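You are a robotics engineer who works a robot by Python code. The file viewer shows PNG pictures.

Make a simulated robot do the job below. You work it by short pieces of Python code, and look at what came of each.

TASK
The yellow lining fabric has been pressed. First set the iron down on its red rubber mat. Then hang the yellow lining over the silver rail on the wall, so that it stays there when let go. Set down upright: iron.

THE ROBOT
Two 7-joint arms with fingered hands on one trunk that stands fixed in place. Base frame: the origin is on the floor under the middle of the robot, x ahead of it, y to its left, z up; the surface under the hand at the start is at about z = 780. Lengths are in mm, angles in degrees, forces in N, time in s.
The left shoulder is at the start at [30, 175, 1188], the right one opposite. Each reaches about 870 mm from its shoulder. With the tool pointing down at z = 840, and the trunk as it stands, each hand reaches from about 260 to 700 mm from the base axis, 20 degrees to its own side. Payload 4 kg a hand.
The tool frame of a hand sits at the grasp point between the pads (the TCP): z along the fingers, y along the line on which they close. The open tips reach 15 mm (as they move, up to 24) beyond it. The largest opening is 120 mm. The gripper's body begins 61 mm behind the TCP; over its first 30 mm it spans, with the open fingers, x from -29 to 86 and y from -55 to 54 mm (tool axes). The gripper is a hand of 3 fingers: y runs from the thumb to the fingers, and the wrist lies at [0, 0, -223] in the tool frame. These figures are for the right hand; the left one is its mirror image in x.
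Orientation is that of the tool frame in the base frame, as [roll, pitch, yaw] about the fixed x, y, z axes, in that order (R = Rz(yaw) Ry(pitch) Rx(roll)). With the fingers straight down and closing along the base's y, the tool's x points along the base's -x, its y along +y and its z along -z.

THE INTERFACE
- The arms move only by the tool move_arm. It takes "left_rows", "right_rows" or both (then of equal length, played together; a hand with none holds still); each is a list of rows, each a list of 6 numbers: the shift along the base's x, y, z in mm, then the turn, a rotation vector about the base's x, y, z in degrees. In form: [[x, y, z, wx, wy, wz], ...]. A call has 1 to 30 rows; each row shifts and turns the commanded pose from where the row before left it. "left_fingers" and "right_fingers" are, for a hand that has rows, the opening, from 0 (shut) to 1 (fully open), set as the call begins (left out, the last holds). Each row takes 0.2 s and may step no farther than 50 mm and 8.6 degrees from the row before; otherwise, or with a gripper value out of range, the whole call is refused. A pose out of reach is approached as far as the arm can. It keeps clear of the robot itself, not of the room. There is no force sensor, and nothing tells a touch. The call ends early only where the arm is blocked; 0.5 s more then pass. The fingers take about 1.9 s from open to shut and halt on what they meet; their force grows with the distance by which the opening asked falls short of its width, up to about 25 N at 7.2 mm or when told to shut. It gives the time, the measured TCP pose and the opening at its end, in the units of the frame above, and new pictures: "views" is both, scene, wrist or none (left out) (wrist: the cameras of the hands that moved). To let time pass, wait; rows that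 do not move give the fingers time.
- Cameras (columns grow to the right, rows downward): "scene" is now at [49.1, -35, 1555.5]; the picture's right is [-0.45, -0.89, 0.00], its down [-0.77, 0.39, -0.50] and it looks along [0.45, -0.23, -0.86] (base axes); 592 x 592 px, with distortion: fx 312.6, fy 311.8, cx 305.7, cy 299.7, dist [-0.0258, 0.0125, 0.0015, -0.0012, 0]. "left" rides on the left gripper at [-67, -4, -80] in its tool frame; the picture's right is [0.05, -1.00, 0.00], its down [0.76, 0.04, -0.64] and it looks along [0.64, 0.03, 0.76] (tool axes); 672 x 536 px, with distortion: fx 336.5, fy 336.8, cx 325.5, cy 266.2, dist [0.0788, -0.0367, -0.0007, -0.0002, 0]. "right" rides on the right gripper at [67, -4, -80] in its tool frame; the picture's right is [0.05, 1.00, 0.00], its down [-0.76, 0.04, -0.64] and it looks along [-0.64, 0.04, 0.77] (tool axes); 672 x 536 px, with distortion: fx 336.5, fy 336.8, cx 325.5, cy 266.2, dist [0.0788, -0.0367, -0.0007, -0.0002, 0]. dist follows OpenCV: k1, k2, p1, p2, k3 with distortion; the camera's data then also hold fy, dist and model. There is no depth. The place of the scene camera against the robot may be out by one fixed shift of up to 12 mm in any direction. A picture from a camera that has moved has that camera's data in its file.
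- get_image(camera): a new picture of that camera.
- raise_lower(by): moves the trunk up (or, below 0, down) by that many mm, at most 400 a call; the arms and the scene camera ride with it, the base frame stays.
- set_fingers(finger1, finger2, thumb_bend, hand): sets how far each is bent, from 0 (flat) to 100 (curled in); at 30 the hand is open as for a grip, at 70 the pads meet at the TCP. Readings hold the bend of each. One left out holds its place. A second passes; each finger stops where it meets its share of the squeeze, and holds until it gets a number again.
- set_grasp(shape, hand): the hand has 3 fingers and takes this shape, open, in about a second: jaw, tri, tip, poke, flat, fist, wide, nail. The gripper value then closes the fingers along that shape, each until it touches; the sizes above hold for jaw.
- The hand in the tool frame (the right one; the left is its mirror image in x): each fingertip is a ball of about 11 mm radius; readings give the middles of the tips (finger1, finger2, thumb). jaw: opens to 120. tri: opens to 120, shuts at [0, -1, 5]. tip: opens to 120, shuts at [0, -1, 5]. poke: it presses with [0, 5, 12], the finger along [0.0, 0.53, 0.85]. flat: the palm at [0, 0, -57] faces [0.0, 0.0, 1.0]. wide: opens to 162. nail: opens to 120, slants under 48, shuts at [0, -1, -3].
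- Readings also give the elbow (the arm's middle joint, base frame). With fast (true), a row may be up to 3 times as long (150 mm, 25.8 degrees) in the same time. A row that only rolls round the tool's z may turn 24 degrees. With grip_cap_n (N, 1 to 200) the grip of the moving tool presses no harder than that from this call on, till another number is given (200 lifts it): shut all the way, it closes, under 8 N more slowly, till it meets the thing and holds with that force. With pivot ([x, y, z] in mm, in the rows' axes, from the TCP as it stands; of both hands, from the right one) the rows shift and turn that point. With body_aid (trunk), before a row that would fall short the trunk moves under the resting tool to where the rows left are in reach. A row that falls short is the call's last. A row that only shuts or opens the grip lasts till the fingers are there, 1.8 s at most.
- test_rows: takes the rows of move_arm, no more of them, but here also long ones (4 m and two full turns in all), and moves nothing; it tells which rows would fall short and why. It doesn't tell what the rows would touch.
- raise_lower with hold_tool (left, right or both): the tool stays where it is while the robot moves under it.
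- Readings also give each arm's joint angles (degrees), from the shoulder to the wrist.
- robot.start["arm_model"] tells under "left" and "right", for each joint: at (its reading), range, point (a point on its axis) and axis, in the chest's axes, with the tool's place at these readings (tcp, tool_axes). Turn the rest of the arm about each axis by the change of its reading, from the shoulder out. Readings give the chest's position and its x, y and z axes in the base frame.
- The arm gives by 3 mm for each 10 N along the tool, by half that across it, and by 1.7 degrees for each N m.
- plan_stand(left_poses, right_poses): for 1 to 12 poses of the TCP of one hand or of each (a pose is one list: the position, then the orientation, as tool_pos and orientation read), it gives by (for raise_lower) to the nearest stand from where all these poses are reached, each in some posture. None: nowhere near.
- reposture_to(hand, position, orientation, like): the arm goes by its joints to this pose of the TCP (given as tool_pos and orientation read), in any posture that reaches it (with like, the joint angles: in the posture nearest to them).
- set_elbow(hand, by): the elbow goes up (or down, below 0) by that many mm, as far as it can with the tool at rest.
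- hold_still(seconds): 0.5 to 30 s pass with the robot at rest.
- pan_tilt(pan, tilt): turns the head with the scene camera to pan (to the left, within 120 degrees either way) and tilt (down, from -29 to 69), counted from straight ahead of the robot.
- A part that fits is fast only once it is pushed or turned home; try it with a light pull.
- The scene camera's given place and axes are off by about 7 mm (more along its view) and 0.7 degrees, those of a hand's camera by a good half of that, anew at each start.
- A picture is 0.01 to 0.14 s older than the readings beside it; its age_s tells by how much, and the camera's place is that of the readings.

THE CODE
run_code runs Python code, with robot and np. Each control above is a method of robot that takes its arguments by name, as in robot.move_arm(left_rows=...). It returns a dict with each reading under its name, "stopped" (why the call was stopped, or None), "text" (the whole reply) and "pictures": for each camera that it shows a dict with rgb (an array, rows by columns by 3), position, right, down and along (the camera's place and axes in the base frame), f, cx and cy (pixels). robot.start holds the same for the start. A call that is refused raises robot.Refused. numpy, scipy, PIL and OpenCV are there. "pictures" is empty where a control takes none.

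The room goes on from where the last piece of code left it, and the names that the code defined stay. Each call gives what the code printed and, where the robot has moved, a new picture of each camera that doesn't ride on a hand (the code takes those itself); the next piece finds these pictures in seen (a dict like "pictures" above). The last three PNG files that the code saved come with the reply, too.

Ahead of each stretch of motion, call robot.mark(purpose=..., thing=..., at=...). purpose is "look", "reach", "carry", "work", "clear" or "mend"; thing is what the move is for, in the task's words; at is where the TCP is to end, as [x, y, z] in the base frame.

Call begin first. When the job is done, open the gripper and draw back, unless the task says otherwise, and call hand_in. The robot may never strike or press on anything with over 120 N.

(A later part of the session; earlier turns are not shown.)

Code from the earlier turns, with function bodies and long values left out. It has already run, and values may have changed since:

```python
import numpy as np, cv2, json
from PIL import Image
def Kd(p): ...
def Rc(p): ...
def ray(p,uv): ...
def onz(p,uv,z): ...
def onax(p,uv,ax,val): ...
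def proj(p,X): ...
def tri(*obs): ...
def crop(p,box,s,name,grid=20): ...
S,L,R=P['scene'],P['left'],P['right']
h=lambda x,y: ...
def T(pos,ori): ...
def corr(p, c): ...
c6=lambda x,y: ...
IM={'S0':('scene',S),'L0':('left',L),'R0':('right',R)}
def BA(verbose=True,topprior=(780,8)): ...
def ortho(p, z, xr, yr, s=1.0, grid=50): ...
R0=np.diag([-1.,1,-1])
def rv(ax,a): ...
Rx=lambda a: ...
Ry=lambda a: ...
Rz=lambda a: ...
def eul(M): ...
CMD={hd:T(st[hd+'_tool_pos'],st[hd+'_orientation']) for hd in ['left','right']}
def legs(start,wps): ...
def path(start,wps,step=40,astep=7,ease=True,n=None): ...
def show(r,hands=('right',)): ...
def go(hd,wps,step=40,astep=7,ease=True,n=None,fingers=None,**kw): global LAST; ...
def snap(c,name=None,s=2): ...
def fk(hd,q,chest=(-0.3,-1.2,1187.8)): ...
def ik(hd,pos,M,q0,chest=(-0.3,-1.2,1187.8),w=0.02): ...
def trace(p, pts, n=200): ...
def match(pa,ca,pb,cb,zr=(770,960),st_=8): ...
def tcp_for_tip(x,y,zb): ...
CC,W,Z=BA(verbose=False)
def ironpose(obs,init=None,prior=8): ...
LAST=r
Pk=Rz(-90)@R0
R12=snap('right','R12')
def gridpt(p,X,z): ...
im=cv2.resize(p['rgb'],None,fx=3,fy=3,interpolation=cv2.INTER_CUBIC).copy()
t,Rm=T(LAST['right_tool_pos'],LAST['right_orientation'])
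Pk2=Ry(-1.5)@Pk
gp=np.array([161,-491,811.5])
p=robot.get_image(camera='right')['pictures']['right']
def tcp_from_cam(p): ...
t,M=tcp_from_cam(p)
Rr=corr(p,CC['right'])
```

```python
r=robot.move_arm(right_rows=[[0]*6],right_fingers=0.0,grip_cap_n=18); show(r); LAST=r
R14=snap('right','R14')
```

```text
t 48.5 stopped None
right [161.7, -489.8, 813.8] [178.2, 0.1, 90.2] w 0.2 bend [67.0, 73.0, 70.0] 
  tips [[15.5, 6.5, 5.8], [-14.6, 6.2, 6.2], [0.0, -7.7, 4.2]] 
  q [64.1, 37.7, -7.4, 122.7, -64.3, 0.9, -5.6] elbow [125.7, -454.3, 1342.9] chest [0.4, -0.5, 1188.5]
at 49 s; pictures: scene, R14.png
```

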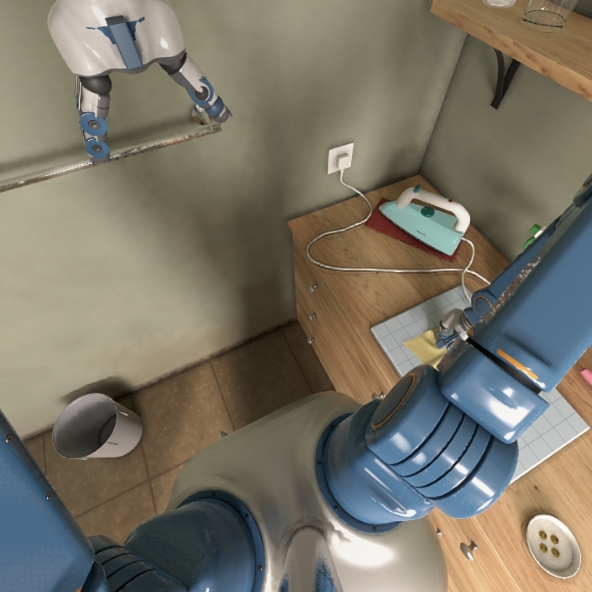

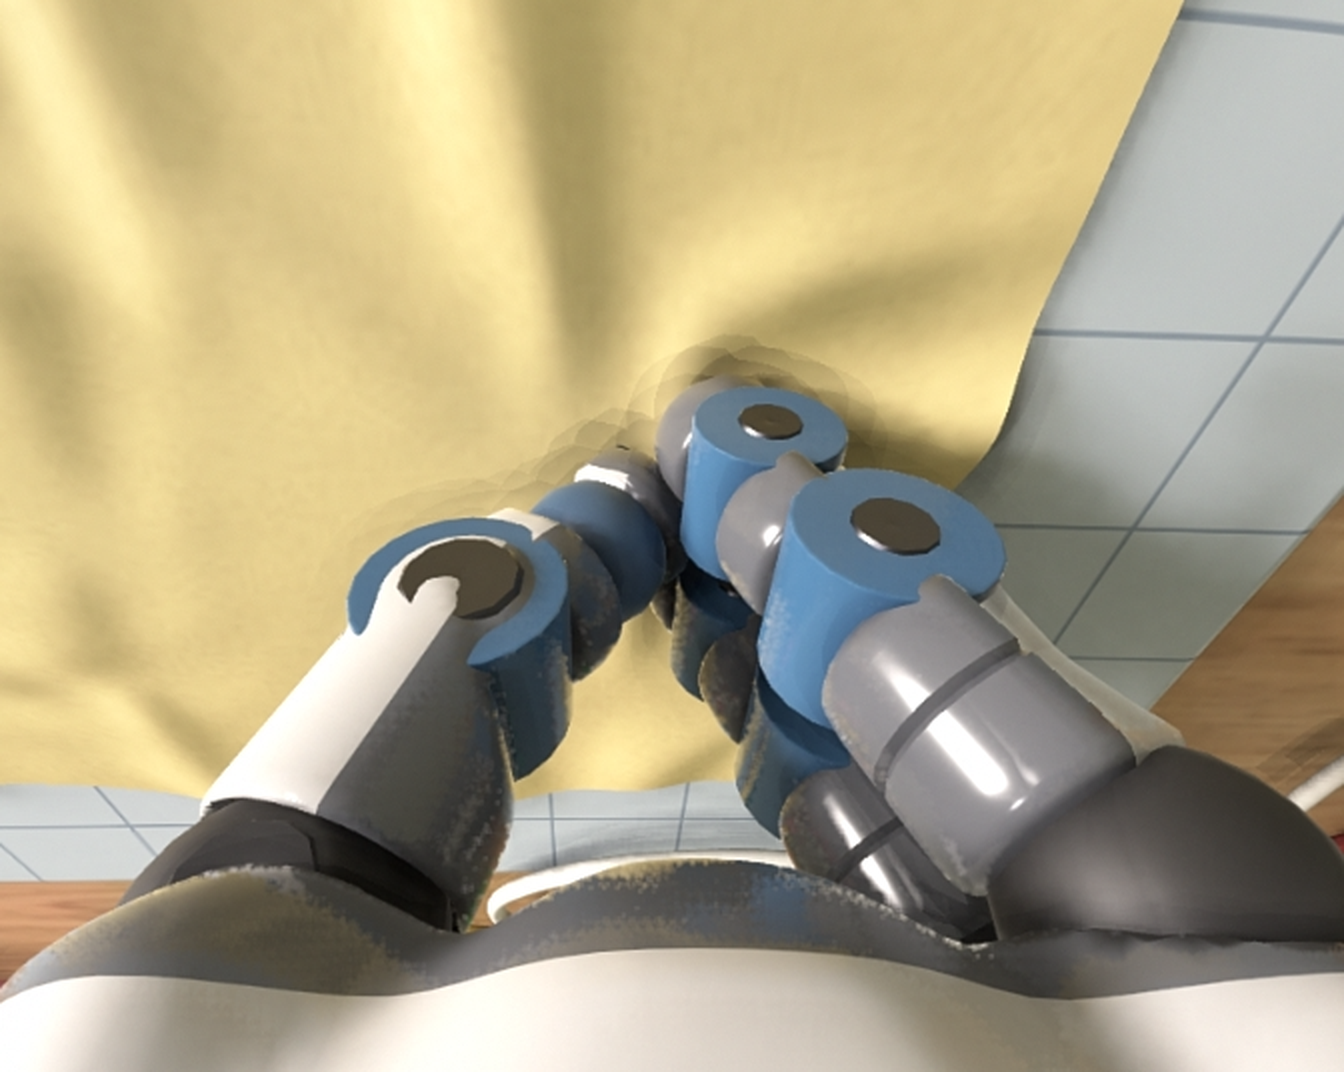

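```python
robot.mark(purpose='carry',thing='yellow lining',at=[730,0,1420])
r=go('right',[(gp+[2,0,32],Pk2)],step=10)
R15=snap('right','R15')
```

```text
6 rows
t 50.3 stopped None
right [162.8, -491.9, 844.8] [178.4, 0.2, 90.2] w 0.2 bend [75.0, 75.0, 70.0] 
  tips [[17.9, 1.9, 3.9], [-18.3, 1.2, 2.9], [0.4, -3.1, 0.3]] 
  q [71.5, 32.1, 2.4, 124.9, -61.9, 7.5, -9.7] elbow [97.4, -447.3, 1369.0] chest [0.6, -0.9, 1188.5]
at 51 s; pictures: scene, R15.png
```

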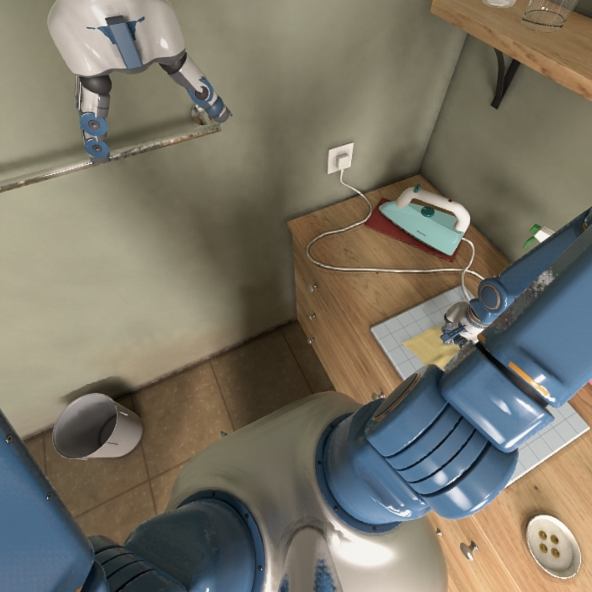

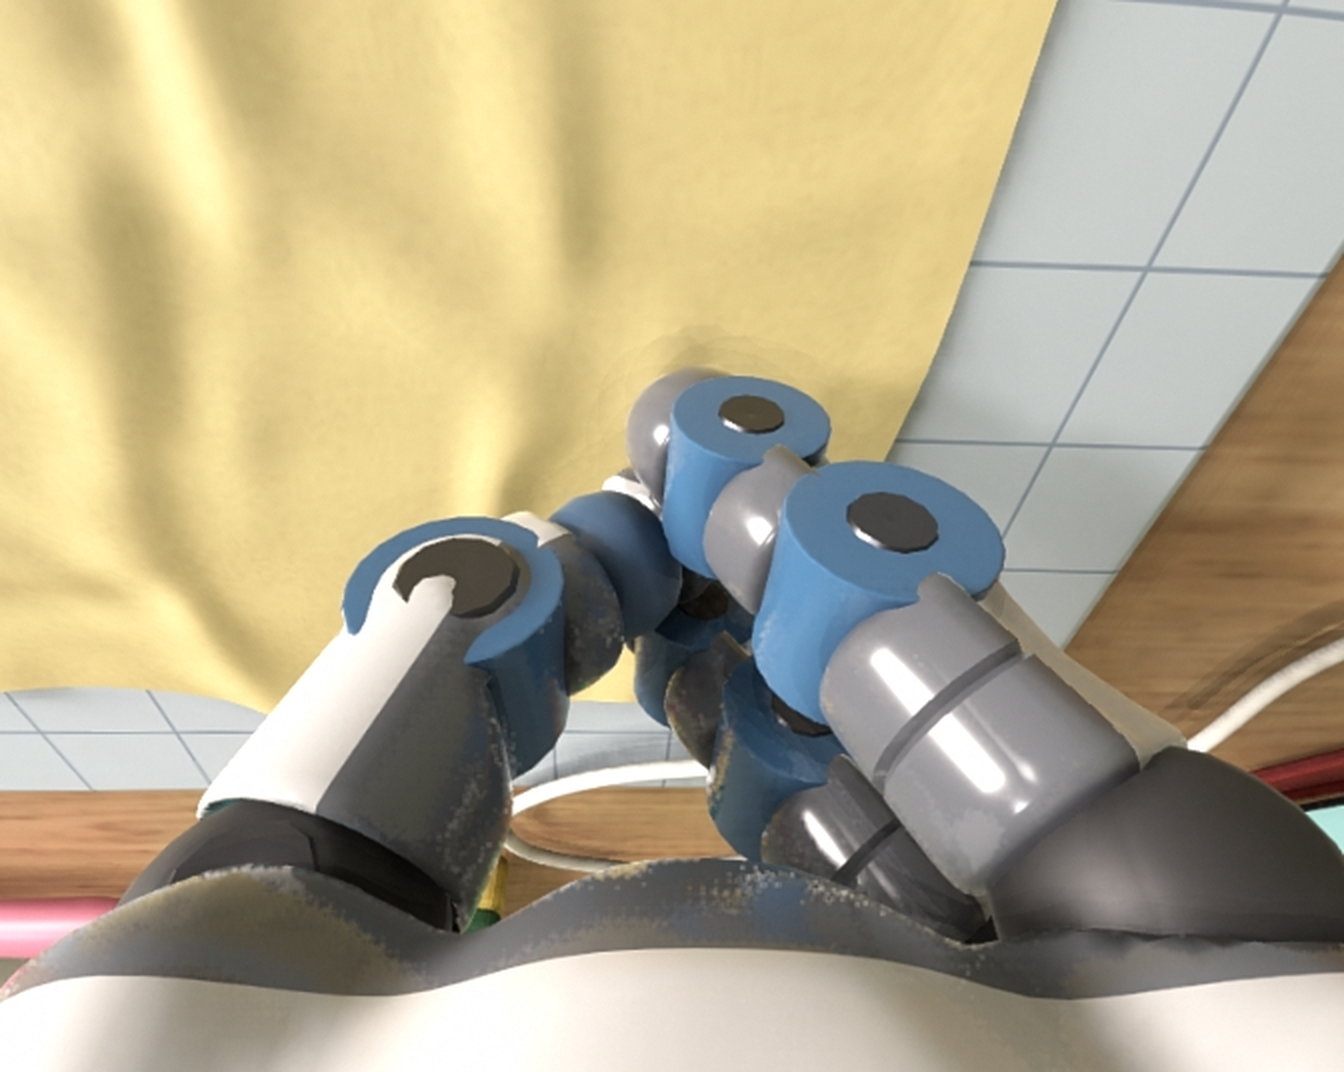

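```python
R15=snap('right'); L4=snap('left'); S6=snap('scene')
Image.fromarray(np.hstack([ortho(R15,798,(60,300),(-640,-360),2.5,20),ortho(L4,798,(60,300),(-640,-360),2.5,20)])).save('b.png')
crop(S6,(380,280,500,380),8,'a.png',10)
```

```text
at 53 s; pictures: b.png, a.png
```

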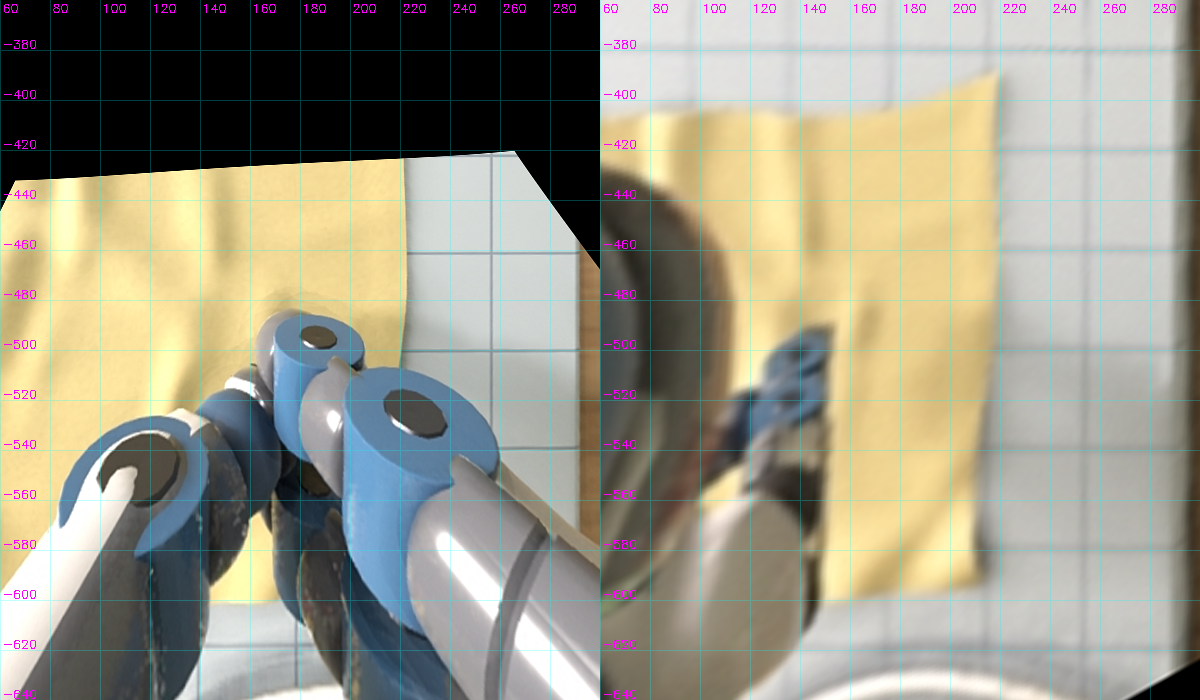

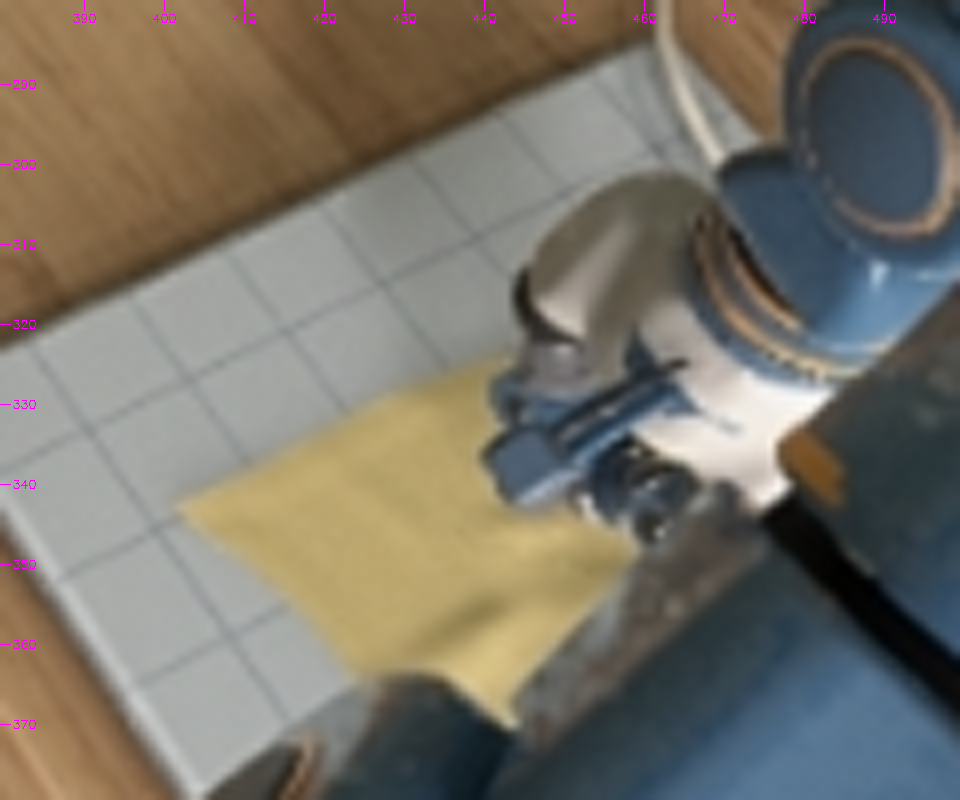

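```python
Pk3=Ry(0.3)@Pk
gp=np.array([165,-491,806.5])
robot.mark(purpose='mend',thing='yellow lining',at=gp.round().tolist())
p0,M0=CMD['right']
rows=path(CMD['right'],[(gp+[0,0,22],Pk3)],n=5,ease=False)+[[0,0,-d,0,0,0] for d in (7,6,5,4)]
r=robot.move_arm(right_rows=rows,right_fingers=0.48,grip_cap_n=200); show(r); LAST=r; CMD['right']=(gp,Pk3)
R16=snap('right','R16'); t,M=tcp_from_cam(IM['R16'][1]); print(t.round(1),eul(M))
```

```text
t 55.3 stopped None
right [165.4, -491.7, 813.1] [-179.9, 0.4, 90.2] w 58.1 bend [51.0, 51.0, 50.0] 
  tips [[15.4, 38.7, 3.6], [-15.4, 39.1, 4.0], [0.7, -41.2, 2.6]] 
  q [61.9, 38.4, -8.2, 121.7, -64.7, 3.0, -3.5] elbow [135.5, -451.9, 1342.0] chest [0.2, 0.0, 1188.6]
[ 164.1 -490.   812.8] [-179.89, 0.4, 90.37]
at 55 s; pictures: scene, R16.png
```

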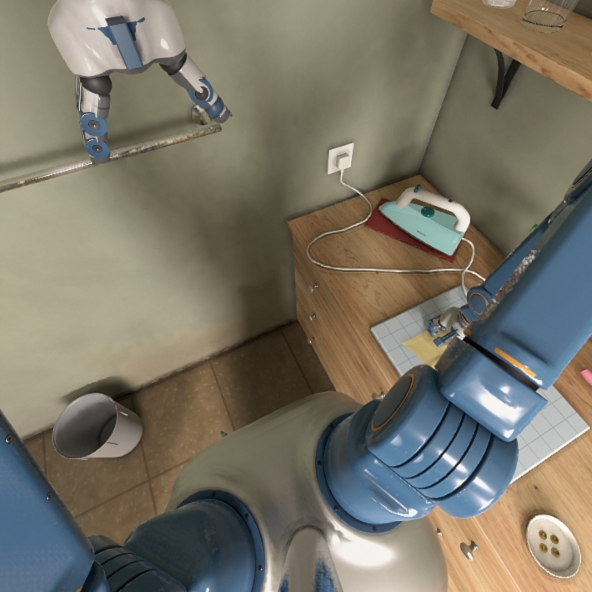

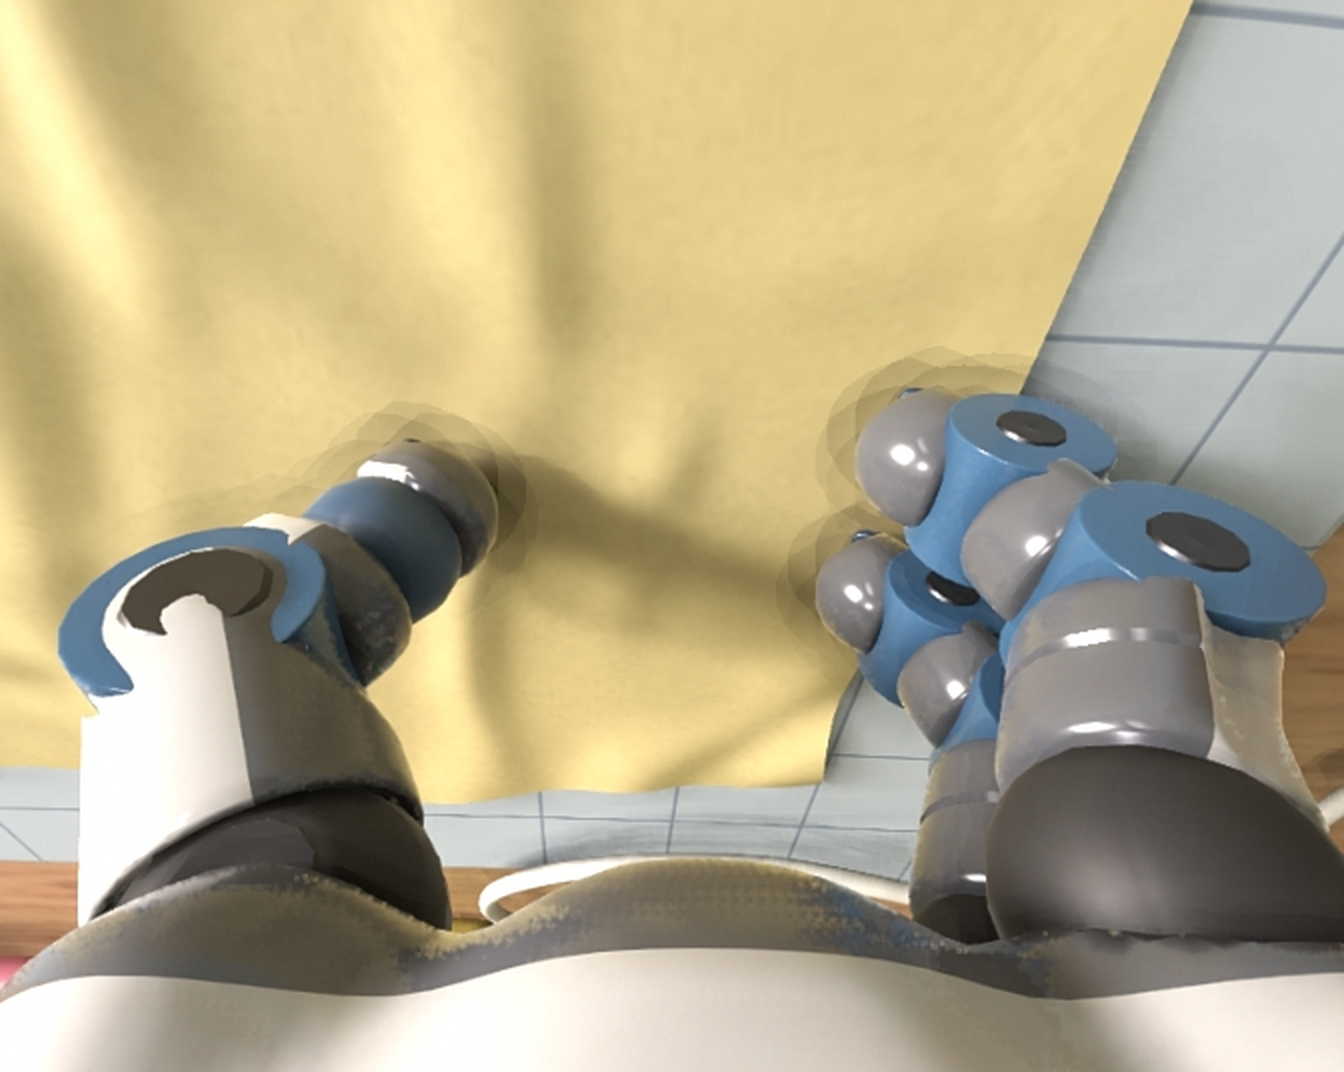

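```python
r=robot.move_arm(right_rows=[[0]*6],right_fingers=0.15); show(r); LAST=r
R17=snap('right','R17')
```

```text
t 56.2 stopped None
right [163.5, -490.4, 813.5] [-179.0, 0.2, 90.0] w 25.3 bend [63.0, 63.0, 61.0] 
  tips [[15.3, 21.9, 3.8], [-14.4, 20.8, 3.6], [0.2, -24.5, 3.0]] 
  q [62.5, 38.4, -7.1, 121.5, -64.4, 4.5, -3.7] elbow [136.3, -456.1, 1341.8] chest [-0.8, 0.4, 1188.9]
at 57 s; pictures: scene, R17.png
```

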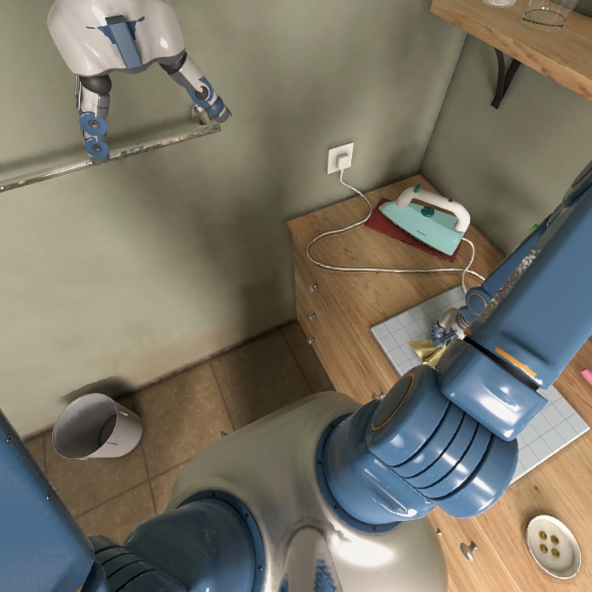

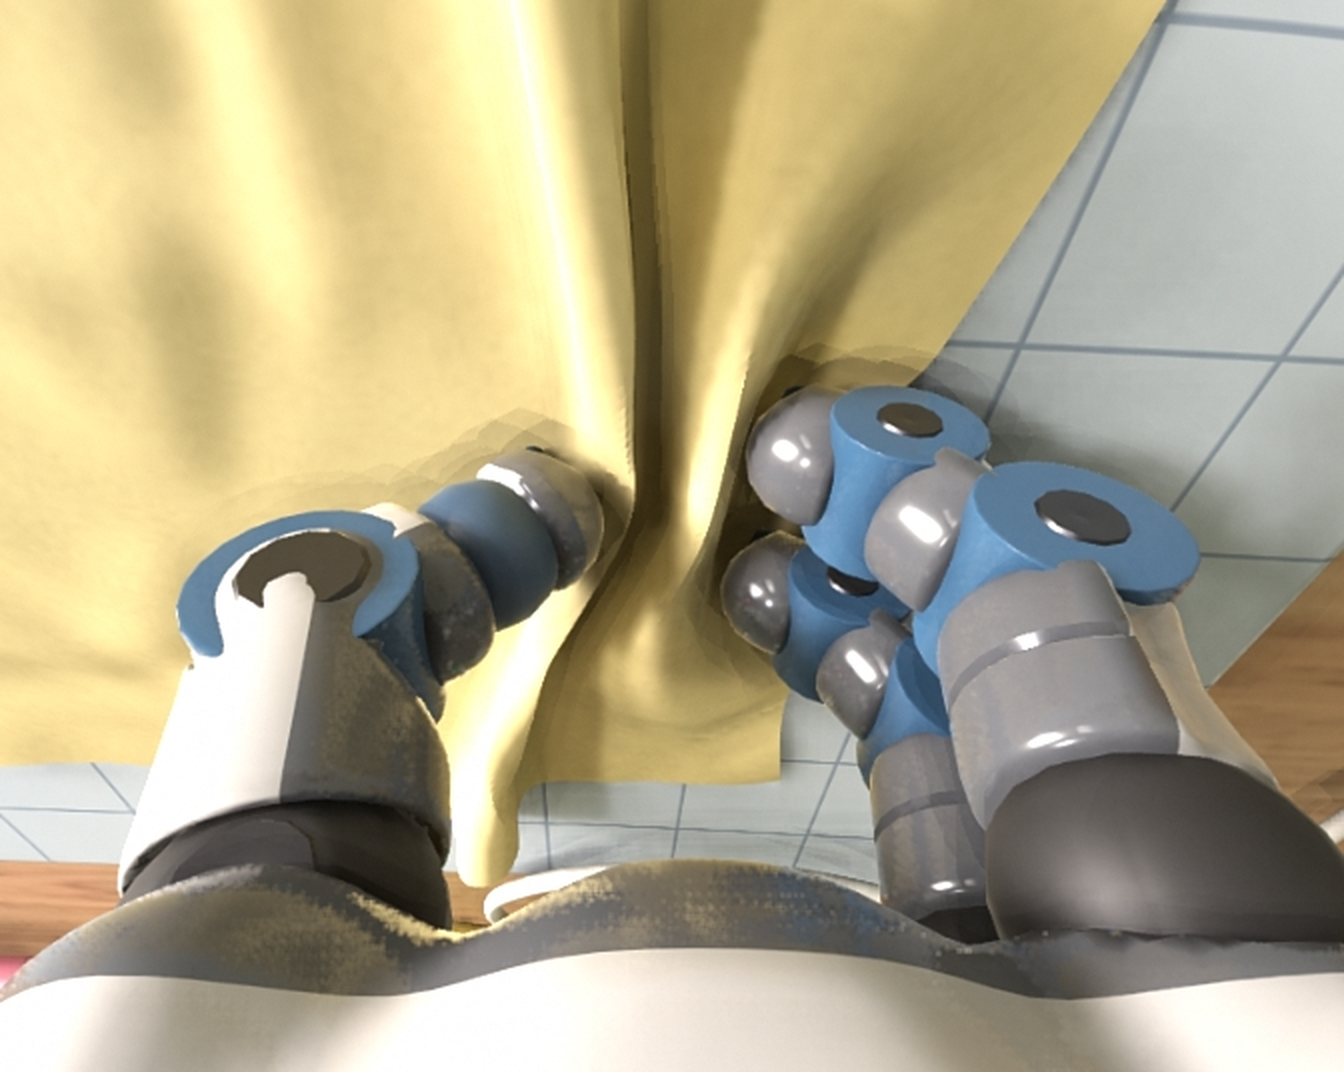

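```python
r=robot.move_arm(right_rows=[[0]*6],right_fingers=0.0); show(r); LAST=r
R18=snap('right','R18')
```

```text
t 58.5 stopped None
right [163.5, -489.6, 807.3] [-179.7, 0.0, 90.2] w 12.0 bend [78.0, 78.0, 68.0] 
  tips [[15.6, 6.7, 0.1], [-16.4, 7.1, -0.3], [0.1, -9.7, -3.7]] 
  q [62.4, 39.2, -7.6, 121.2, -64.6, 3.3, -3.7] elbow [135.7, -455.4, 1336.9] chest [-0.5, -0.3, 1187.8]
at 59 s; pictures: scene, R18.png
```

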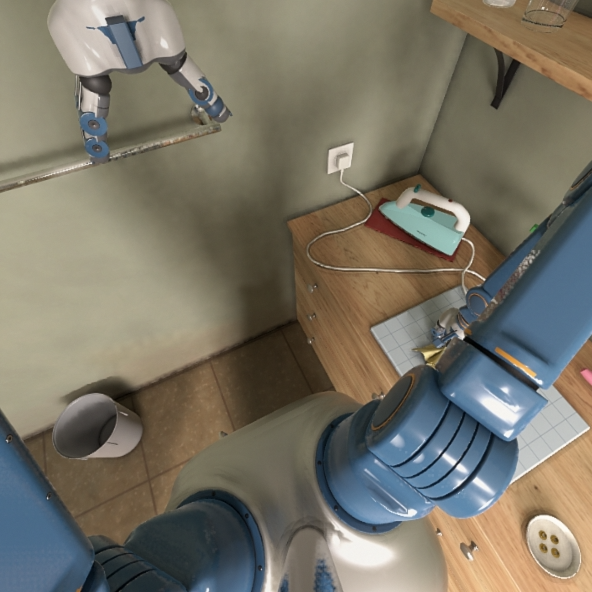

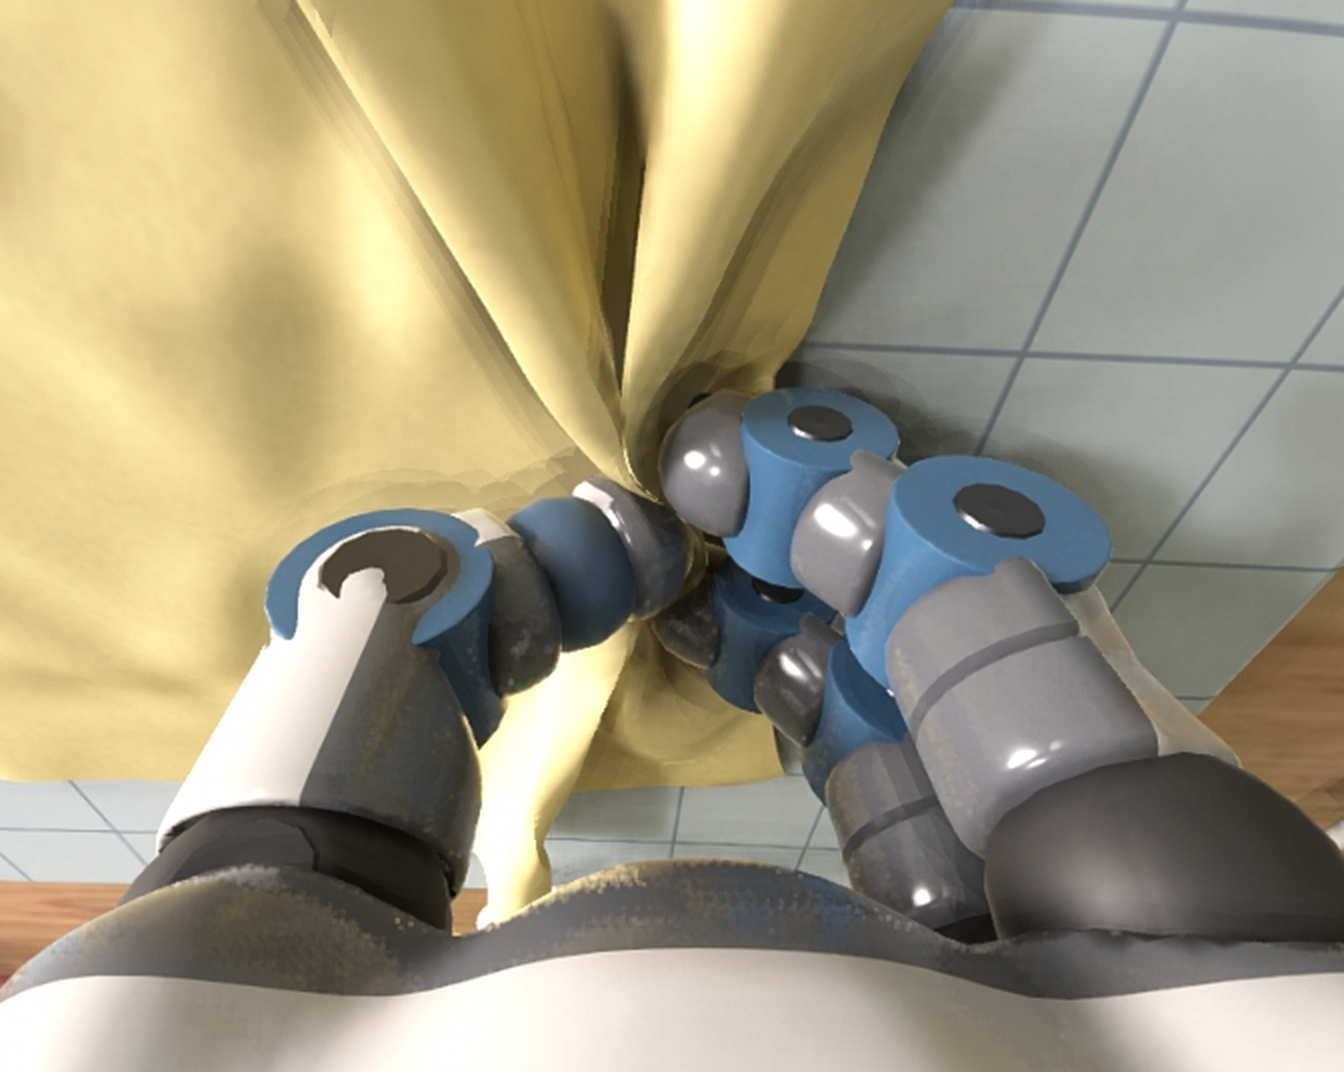

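```python
robot.mark(purpose='carry',thing='yellow lining',at=[730,0,1400])
r=go('right',[(gp+[0,0,25],Pk3),(gp+[5,5,90],Pk3)],step=13)
R19=snap('right','R19',1.5); L5=snap('left'); crop(L5,(450,90,672,330),4,'b.png',10)
```

```text
9 rows
t 60.8 stopped None
right [169.0, -486.0, 897.2] [-179.7, 0.0, 90.2] w 7.5 bend [78.0, 78.0, 68.0] 
  tips [[16.5, 7.2, 1.2], [-15.5, 7.1, 0.8], [0.1, -7.7, -2.3]] 
  q [78.1, 23.3, 13.9, 127.8, -51.9, 17.5, -17.9] elbow [73.1, -423.8, 1406.8] chest [-0.3, 1.2, 1187.1]
at 61 s; pictures: scene, R19.png, b.png
```

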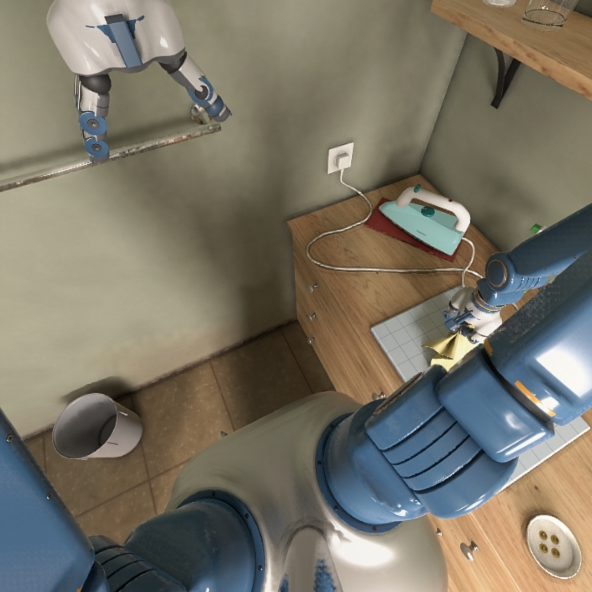

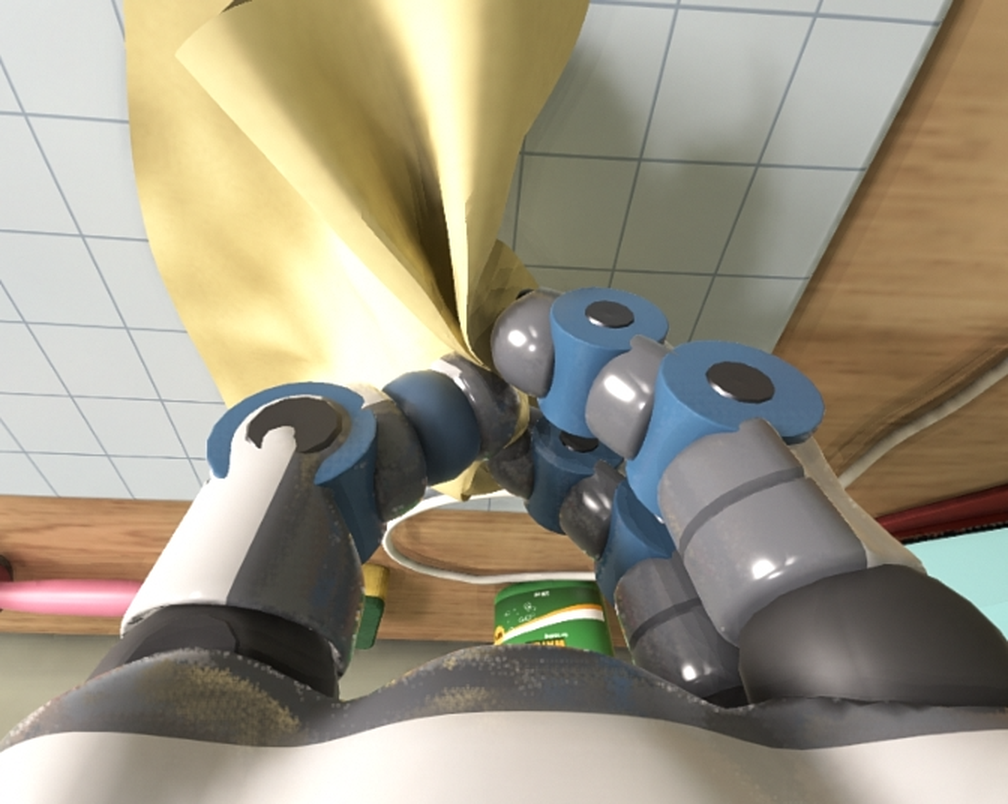

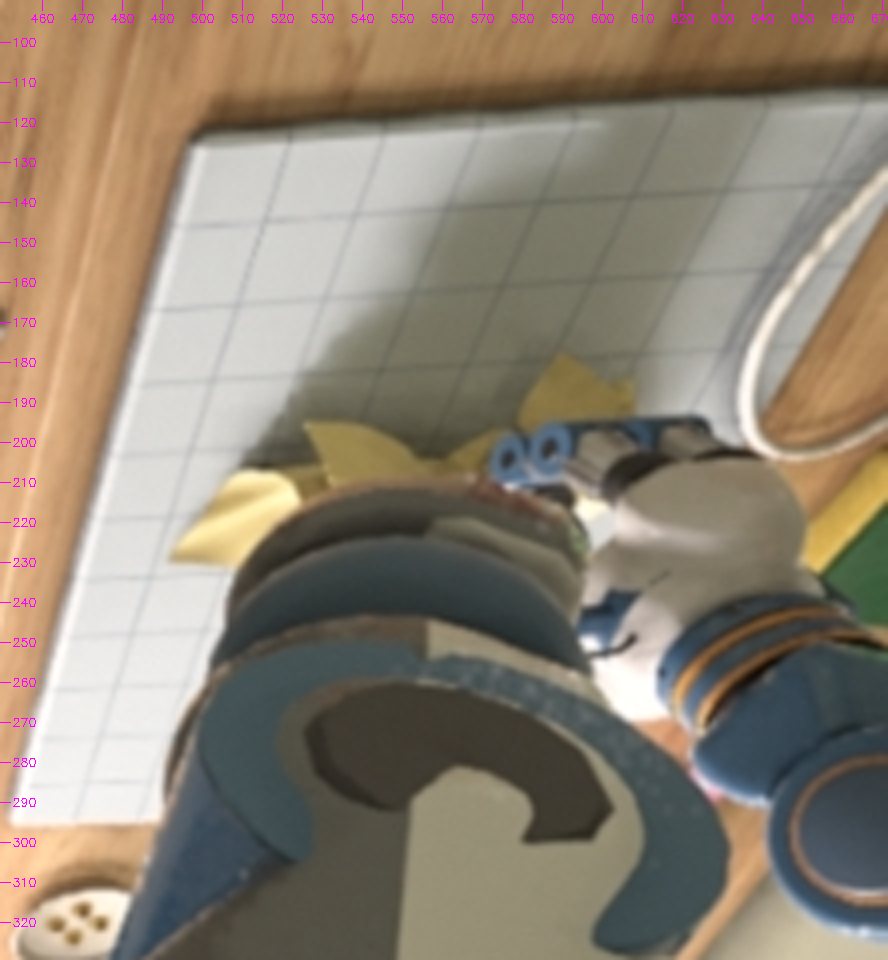

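```python
Hh=lambda a:Ry(-a)@Pk
wr=[(np.array([200,-468,1020.]),Hh(3)),(np.array([370,-340,1190.]),Hh(25)),(np.array([540,-120,1345.]),Hh(46)),(np.array([625,-15,1385.]),Hh(52))]
LP=Rz(16)@Rx(-40)@Rz(90)@R0
wlft=[(np.array([500,130,1310.]),Rz(6)@Rx(-18)@Rz(45)@R0),(np.array([595,255,1250.]),LP)]
rr=path(CMD['right'],wr,step=42); rl=path(CMD['left'],wlft,step=40,astep=7.5)
print(len(rr),len(rl))
rl2=rl+[[0]*6]*(len(rr)-len(rl))
print(robot.test_rows(right_rows=rr,left_rows=rl2)['text'])
rest=[(np.array([733,-15,1375.]),Hh(55)),(np.array([730,-15,1230.]),Hh(45)),(np.array([655,-15,1190.]),Hh(45)),(np.array([560,-15,1190.]),Hh(45))]
print(robot.test_rows(right_rows=legs(CMD['right'],wr+rest),left_rows=legs(CMD['left'],wlft)+[[0]*6]*6)['text'])
qq=np.array(LAST['left_joint angles'])
for p,M in wlft: qq,e=ik('left',p,M,qq); print(qq.round(0),round(e,1),fk('left',qq)[2][3].round(0))
qq=np.array(LAST['right_joint angles'])
for p,M in wr+rest: qq,e=ik('right',p,M,qq); print(qq.round(0),round(e,1),fk('right',qq)[2][3].round(0))
# rail from the scene picture
Sc=corr(S,CC['scene'])
for uv in [h(441,255),h(300,294),h(100,351),h(2,378)]: print(onax(Sc,uv,0,699).round(1))
```

```text
23 17
every row is in reach
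left fingertips at the last pose, as now bent (base frame): [[524.0, 244.0, 1237.0], [530.0, 222.0, 1256.0], [664.0, 274.0, 1249.0]]
right fingertips at the last pose, as now bent (base frame): [[630.0, 1.0, 1390.0], [630.0, -31.0, 1390.0], [618.0, -15.0, 1380.0]]
every row is in reach
left fingertips at the last pose, as now bent (base frame): [[524.0, 244.0, 1237.0], [530.0, 222.0, 1257.0], [664.0, 274.0, 1249.0]]
right fingertips at the last pose, as now bent (base frame): [[565.0, 2.0, 1195.0], [565.0, -30.0, 1195.0], [553.0, -14.0, 1186.0]]
[-25.  24. -22.  68.   7.  88. 146.] 0.0 [ 187.  218. 1480.]
[ -3.  43. -39.  47.  47.  95. 171.] 0.0 [ 276.  262. 1396.]
[ 78.   2.  20. 130. -18.  30. -44.] 0.0 [  52. -331. 1484.]
[ 59. -15.  33. 125.   4.  37. -31.] 0.0 [  15. -231. 1518.]
[ 11.  10.  41.  99. -56.  49.  48.] 0.0 [ 116. -281. 1494.]
[-11.  32.  35.  72. -71.  60.  53.] 0.0 [ 221. -214. 1460.]
[-16.  52.  33.  37. -73.  60.  36.] 0.0 [ 295. -147. 1390.]
[ -8.  54.  31.  55. -73.  54.  47.] 0.0 [ 310. -178. 1370.]
[ -6.  42.  28.  85. -82.  47.  70.] 0.0 [ 272. -216. 1415.]
[ -6.  29.  29. 108. -87.  46.  86.] 0.0 [ 216. -235. 1459.]
[ 699.  -155.3 1175.9]
[ 699.   -10.  1176.4]
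[ 699.   174.4 1176. ]
[ 699.   255.5 1176.2]
at 61 s; pictures: scene
```

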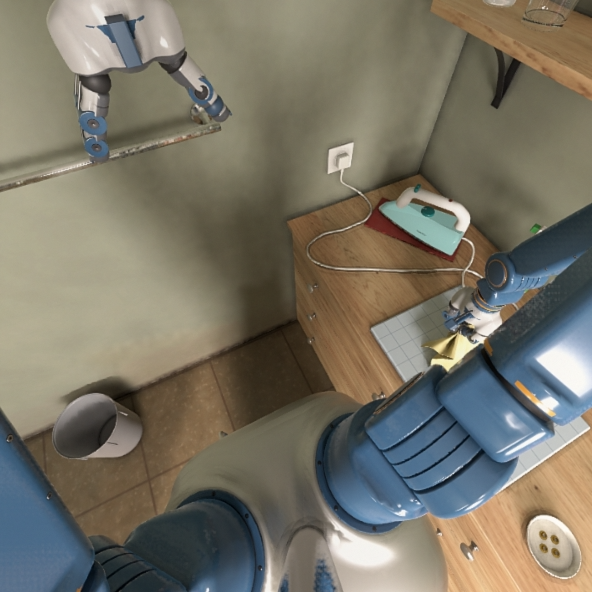

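```python
robot.mark(purpose='look',thing='silver rail',at=CMD['right'][0].round().tolist())
r=robot.pan_tilt(pan=8,tilt=36); LAST=r
S7=snap('scene','S7')
```

```text
at 63 s; pictures: scene, S7.png
```

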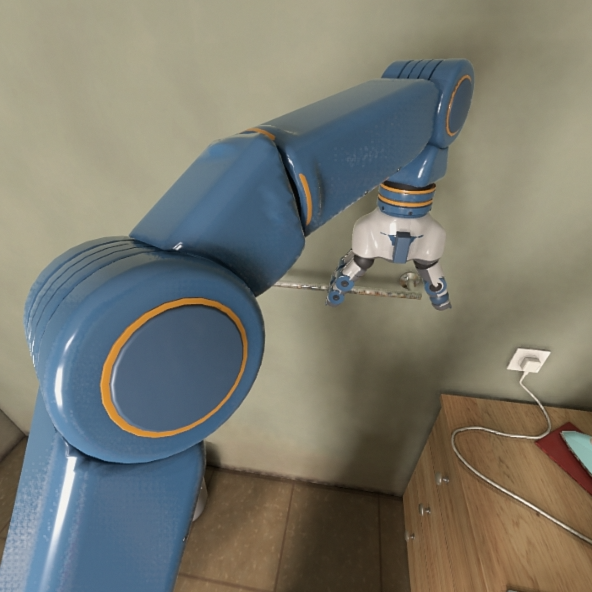

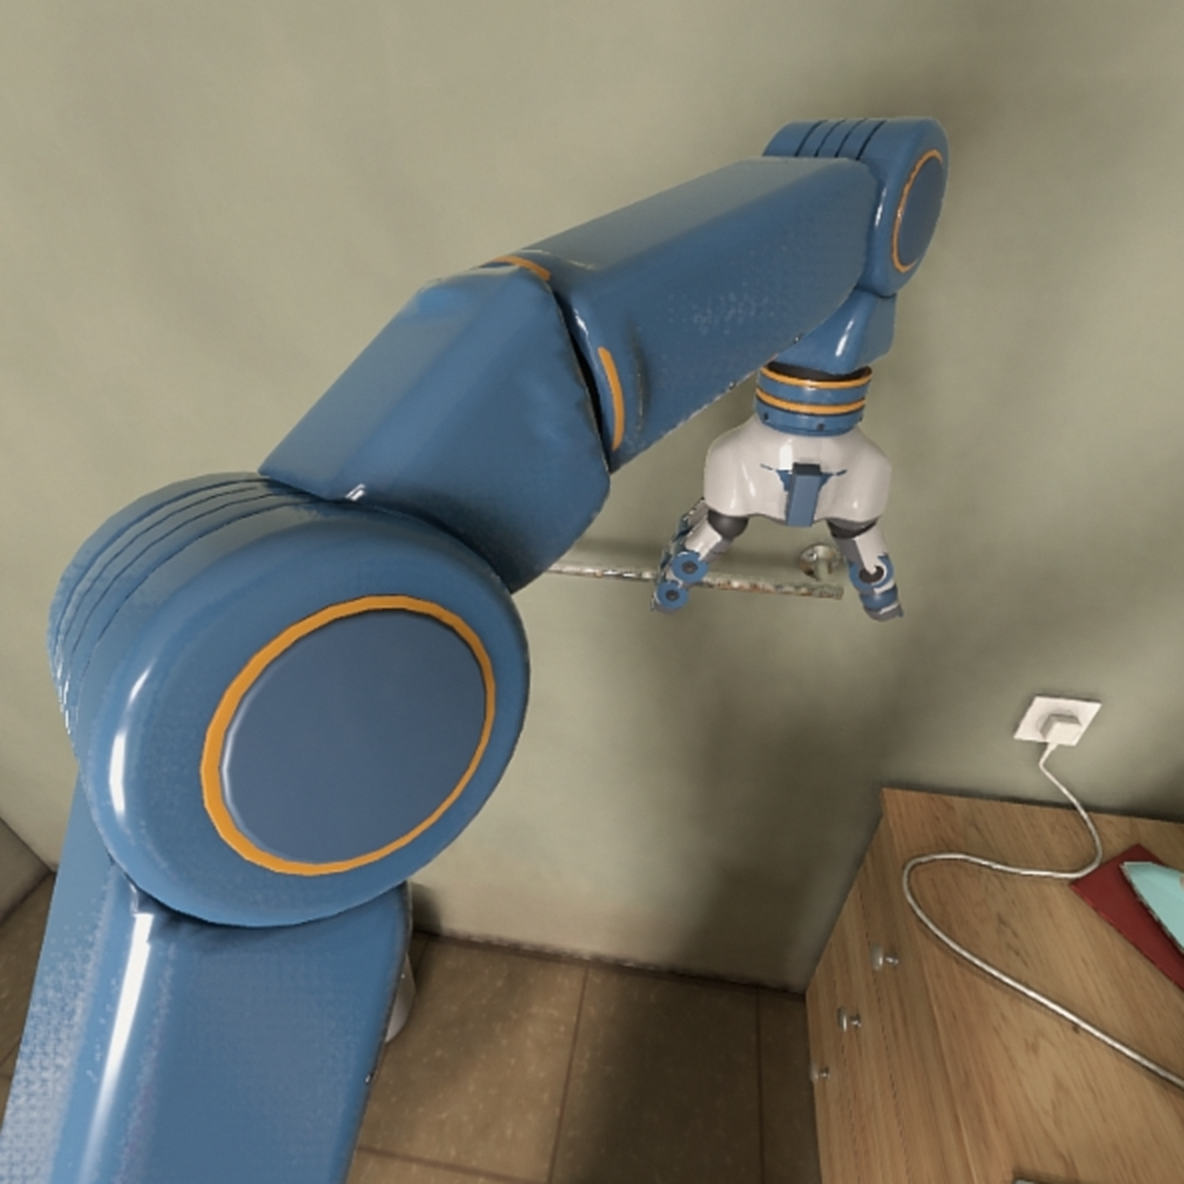

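```python
LP=Rz(12)@Rx(-40)@Rz(90)@R0
wlft=[(np.array([500,130,1310.]),Rz(4)@Rx(-18)@Rz(45)@R0),(np.array([595,255,1250.]),LP)]
rr=path(CMD['right'],wr,step=36); rl=path(CMD['left'],wlft,step=40,astep=7.5)
rl2=rl+[[0]*6]*(len(rr)-len(rl)); print(len(rr))
robot.mark(purpose='carry',thing='yellow lining',at=[625,-15,1385])
r=robot.move_arm(right_rows=rr,left_rows=rl2); LAST=r; show(r,('right','left'))
CMD['right']=wr[-1]; CMD['left']=wlft[-1]
def snapL(name):
    p=robot.get_image(camera='left')['pictures']['left']; IM[name]=('left',p)
    Image.fromarray(p['rgb'][::-1,::-1]).resize((1344,1072),Image.LANCZOS).save(name+'.png'); return corr(p,CC['left'])
L6=snapL('L6'); R20=snap('right','R20',1.5); S8=snap('scene','S8')
```

```text
26
t 68.1 stopped None
right [625.0, -15.1, 1385.8] [128.1, -0.1, 89.9] w 7.4 bend [78.0, 77.0, 68.0] 
  tips [[16.5, 7.2, 1.2], [-15.5, 7.1, 0.8], [0.1, -7.7, -2.3]] 
  q [108.4, -50.8, 97.5, 72.1, 32.5, 43.5, -2.5] elbow [146.2, -22.8, 1463.9] chest [0.4, 0.1, 1188.8]
left [594.5, 255.0, 1250.7] [-179.8, -40.0, -78.0] w 120.0 bend [30.0, 30.0, 30.0] 
  tips [[-14.2, 70.4, 4.7], [15.8, 71.0, 5.0], [0.0, -72.1, 3.4]] 
  q [4.2, 42.6, -23.9, 42.8, 37.0, 95.7, 172.6] elbow [276.8, 282.5, 1389.2] chest [0.4, 0.1, 1188.8]
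at 70 s; pictures: scene, L6.png, R20.png, S8.png
```

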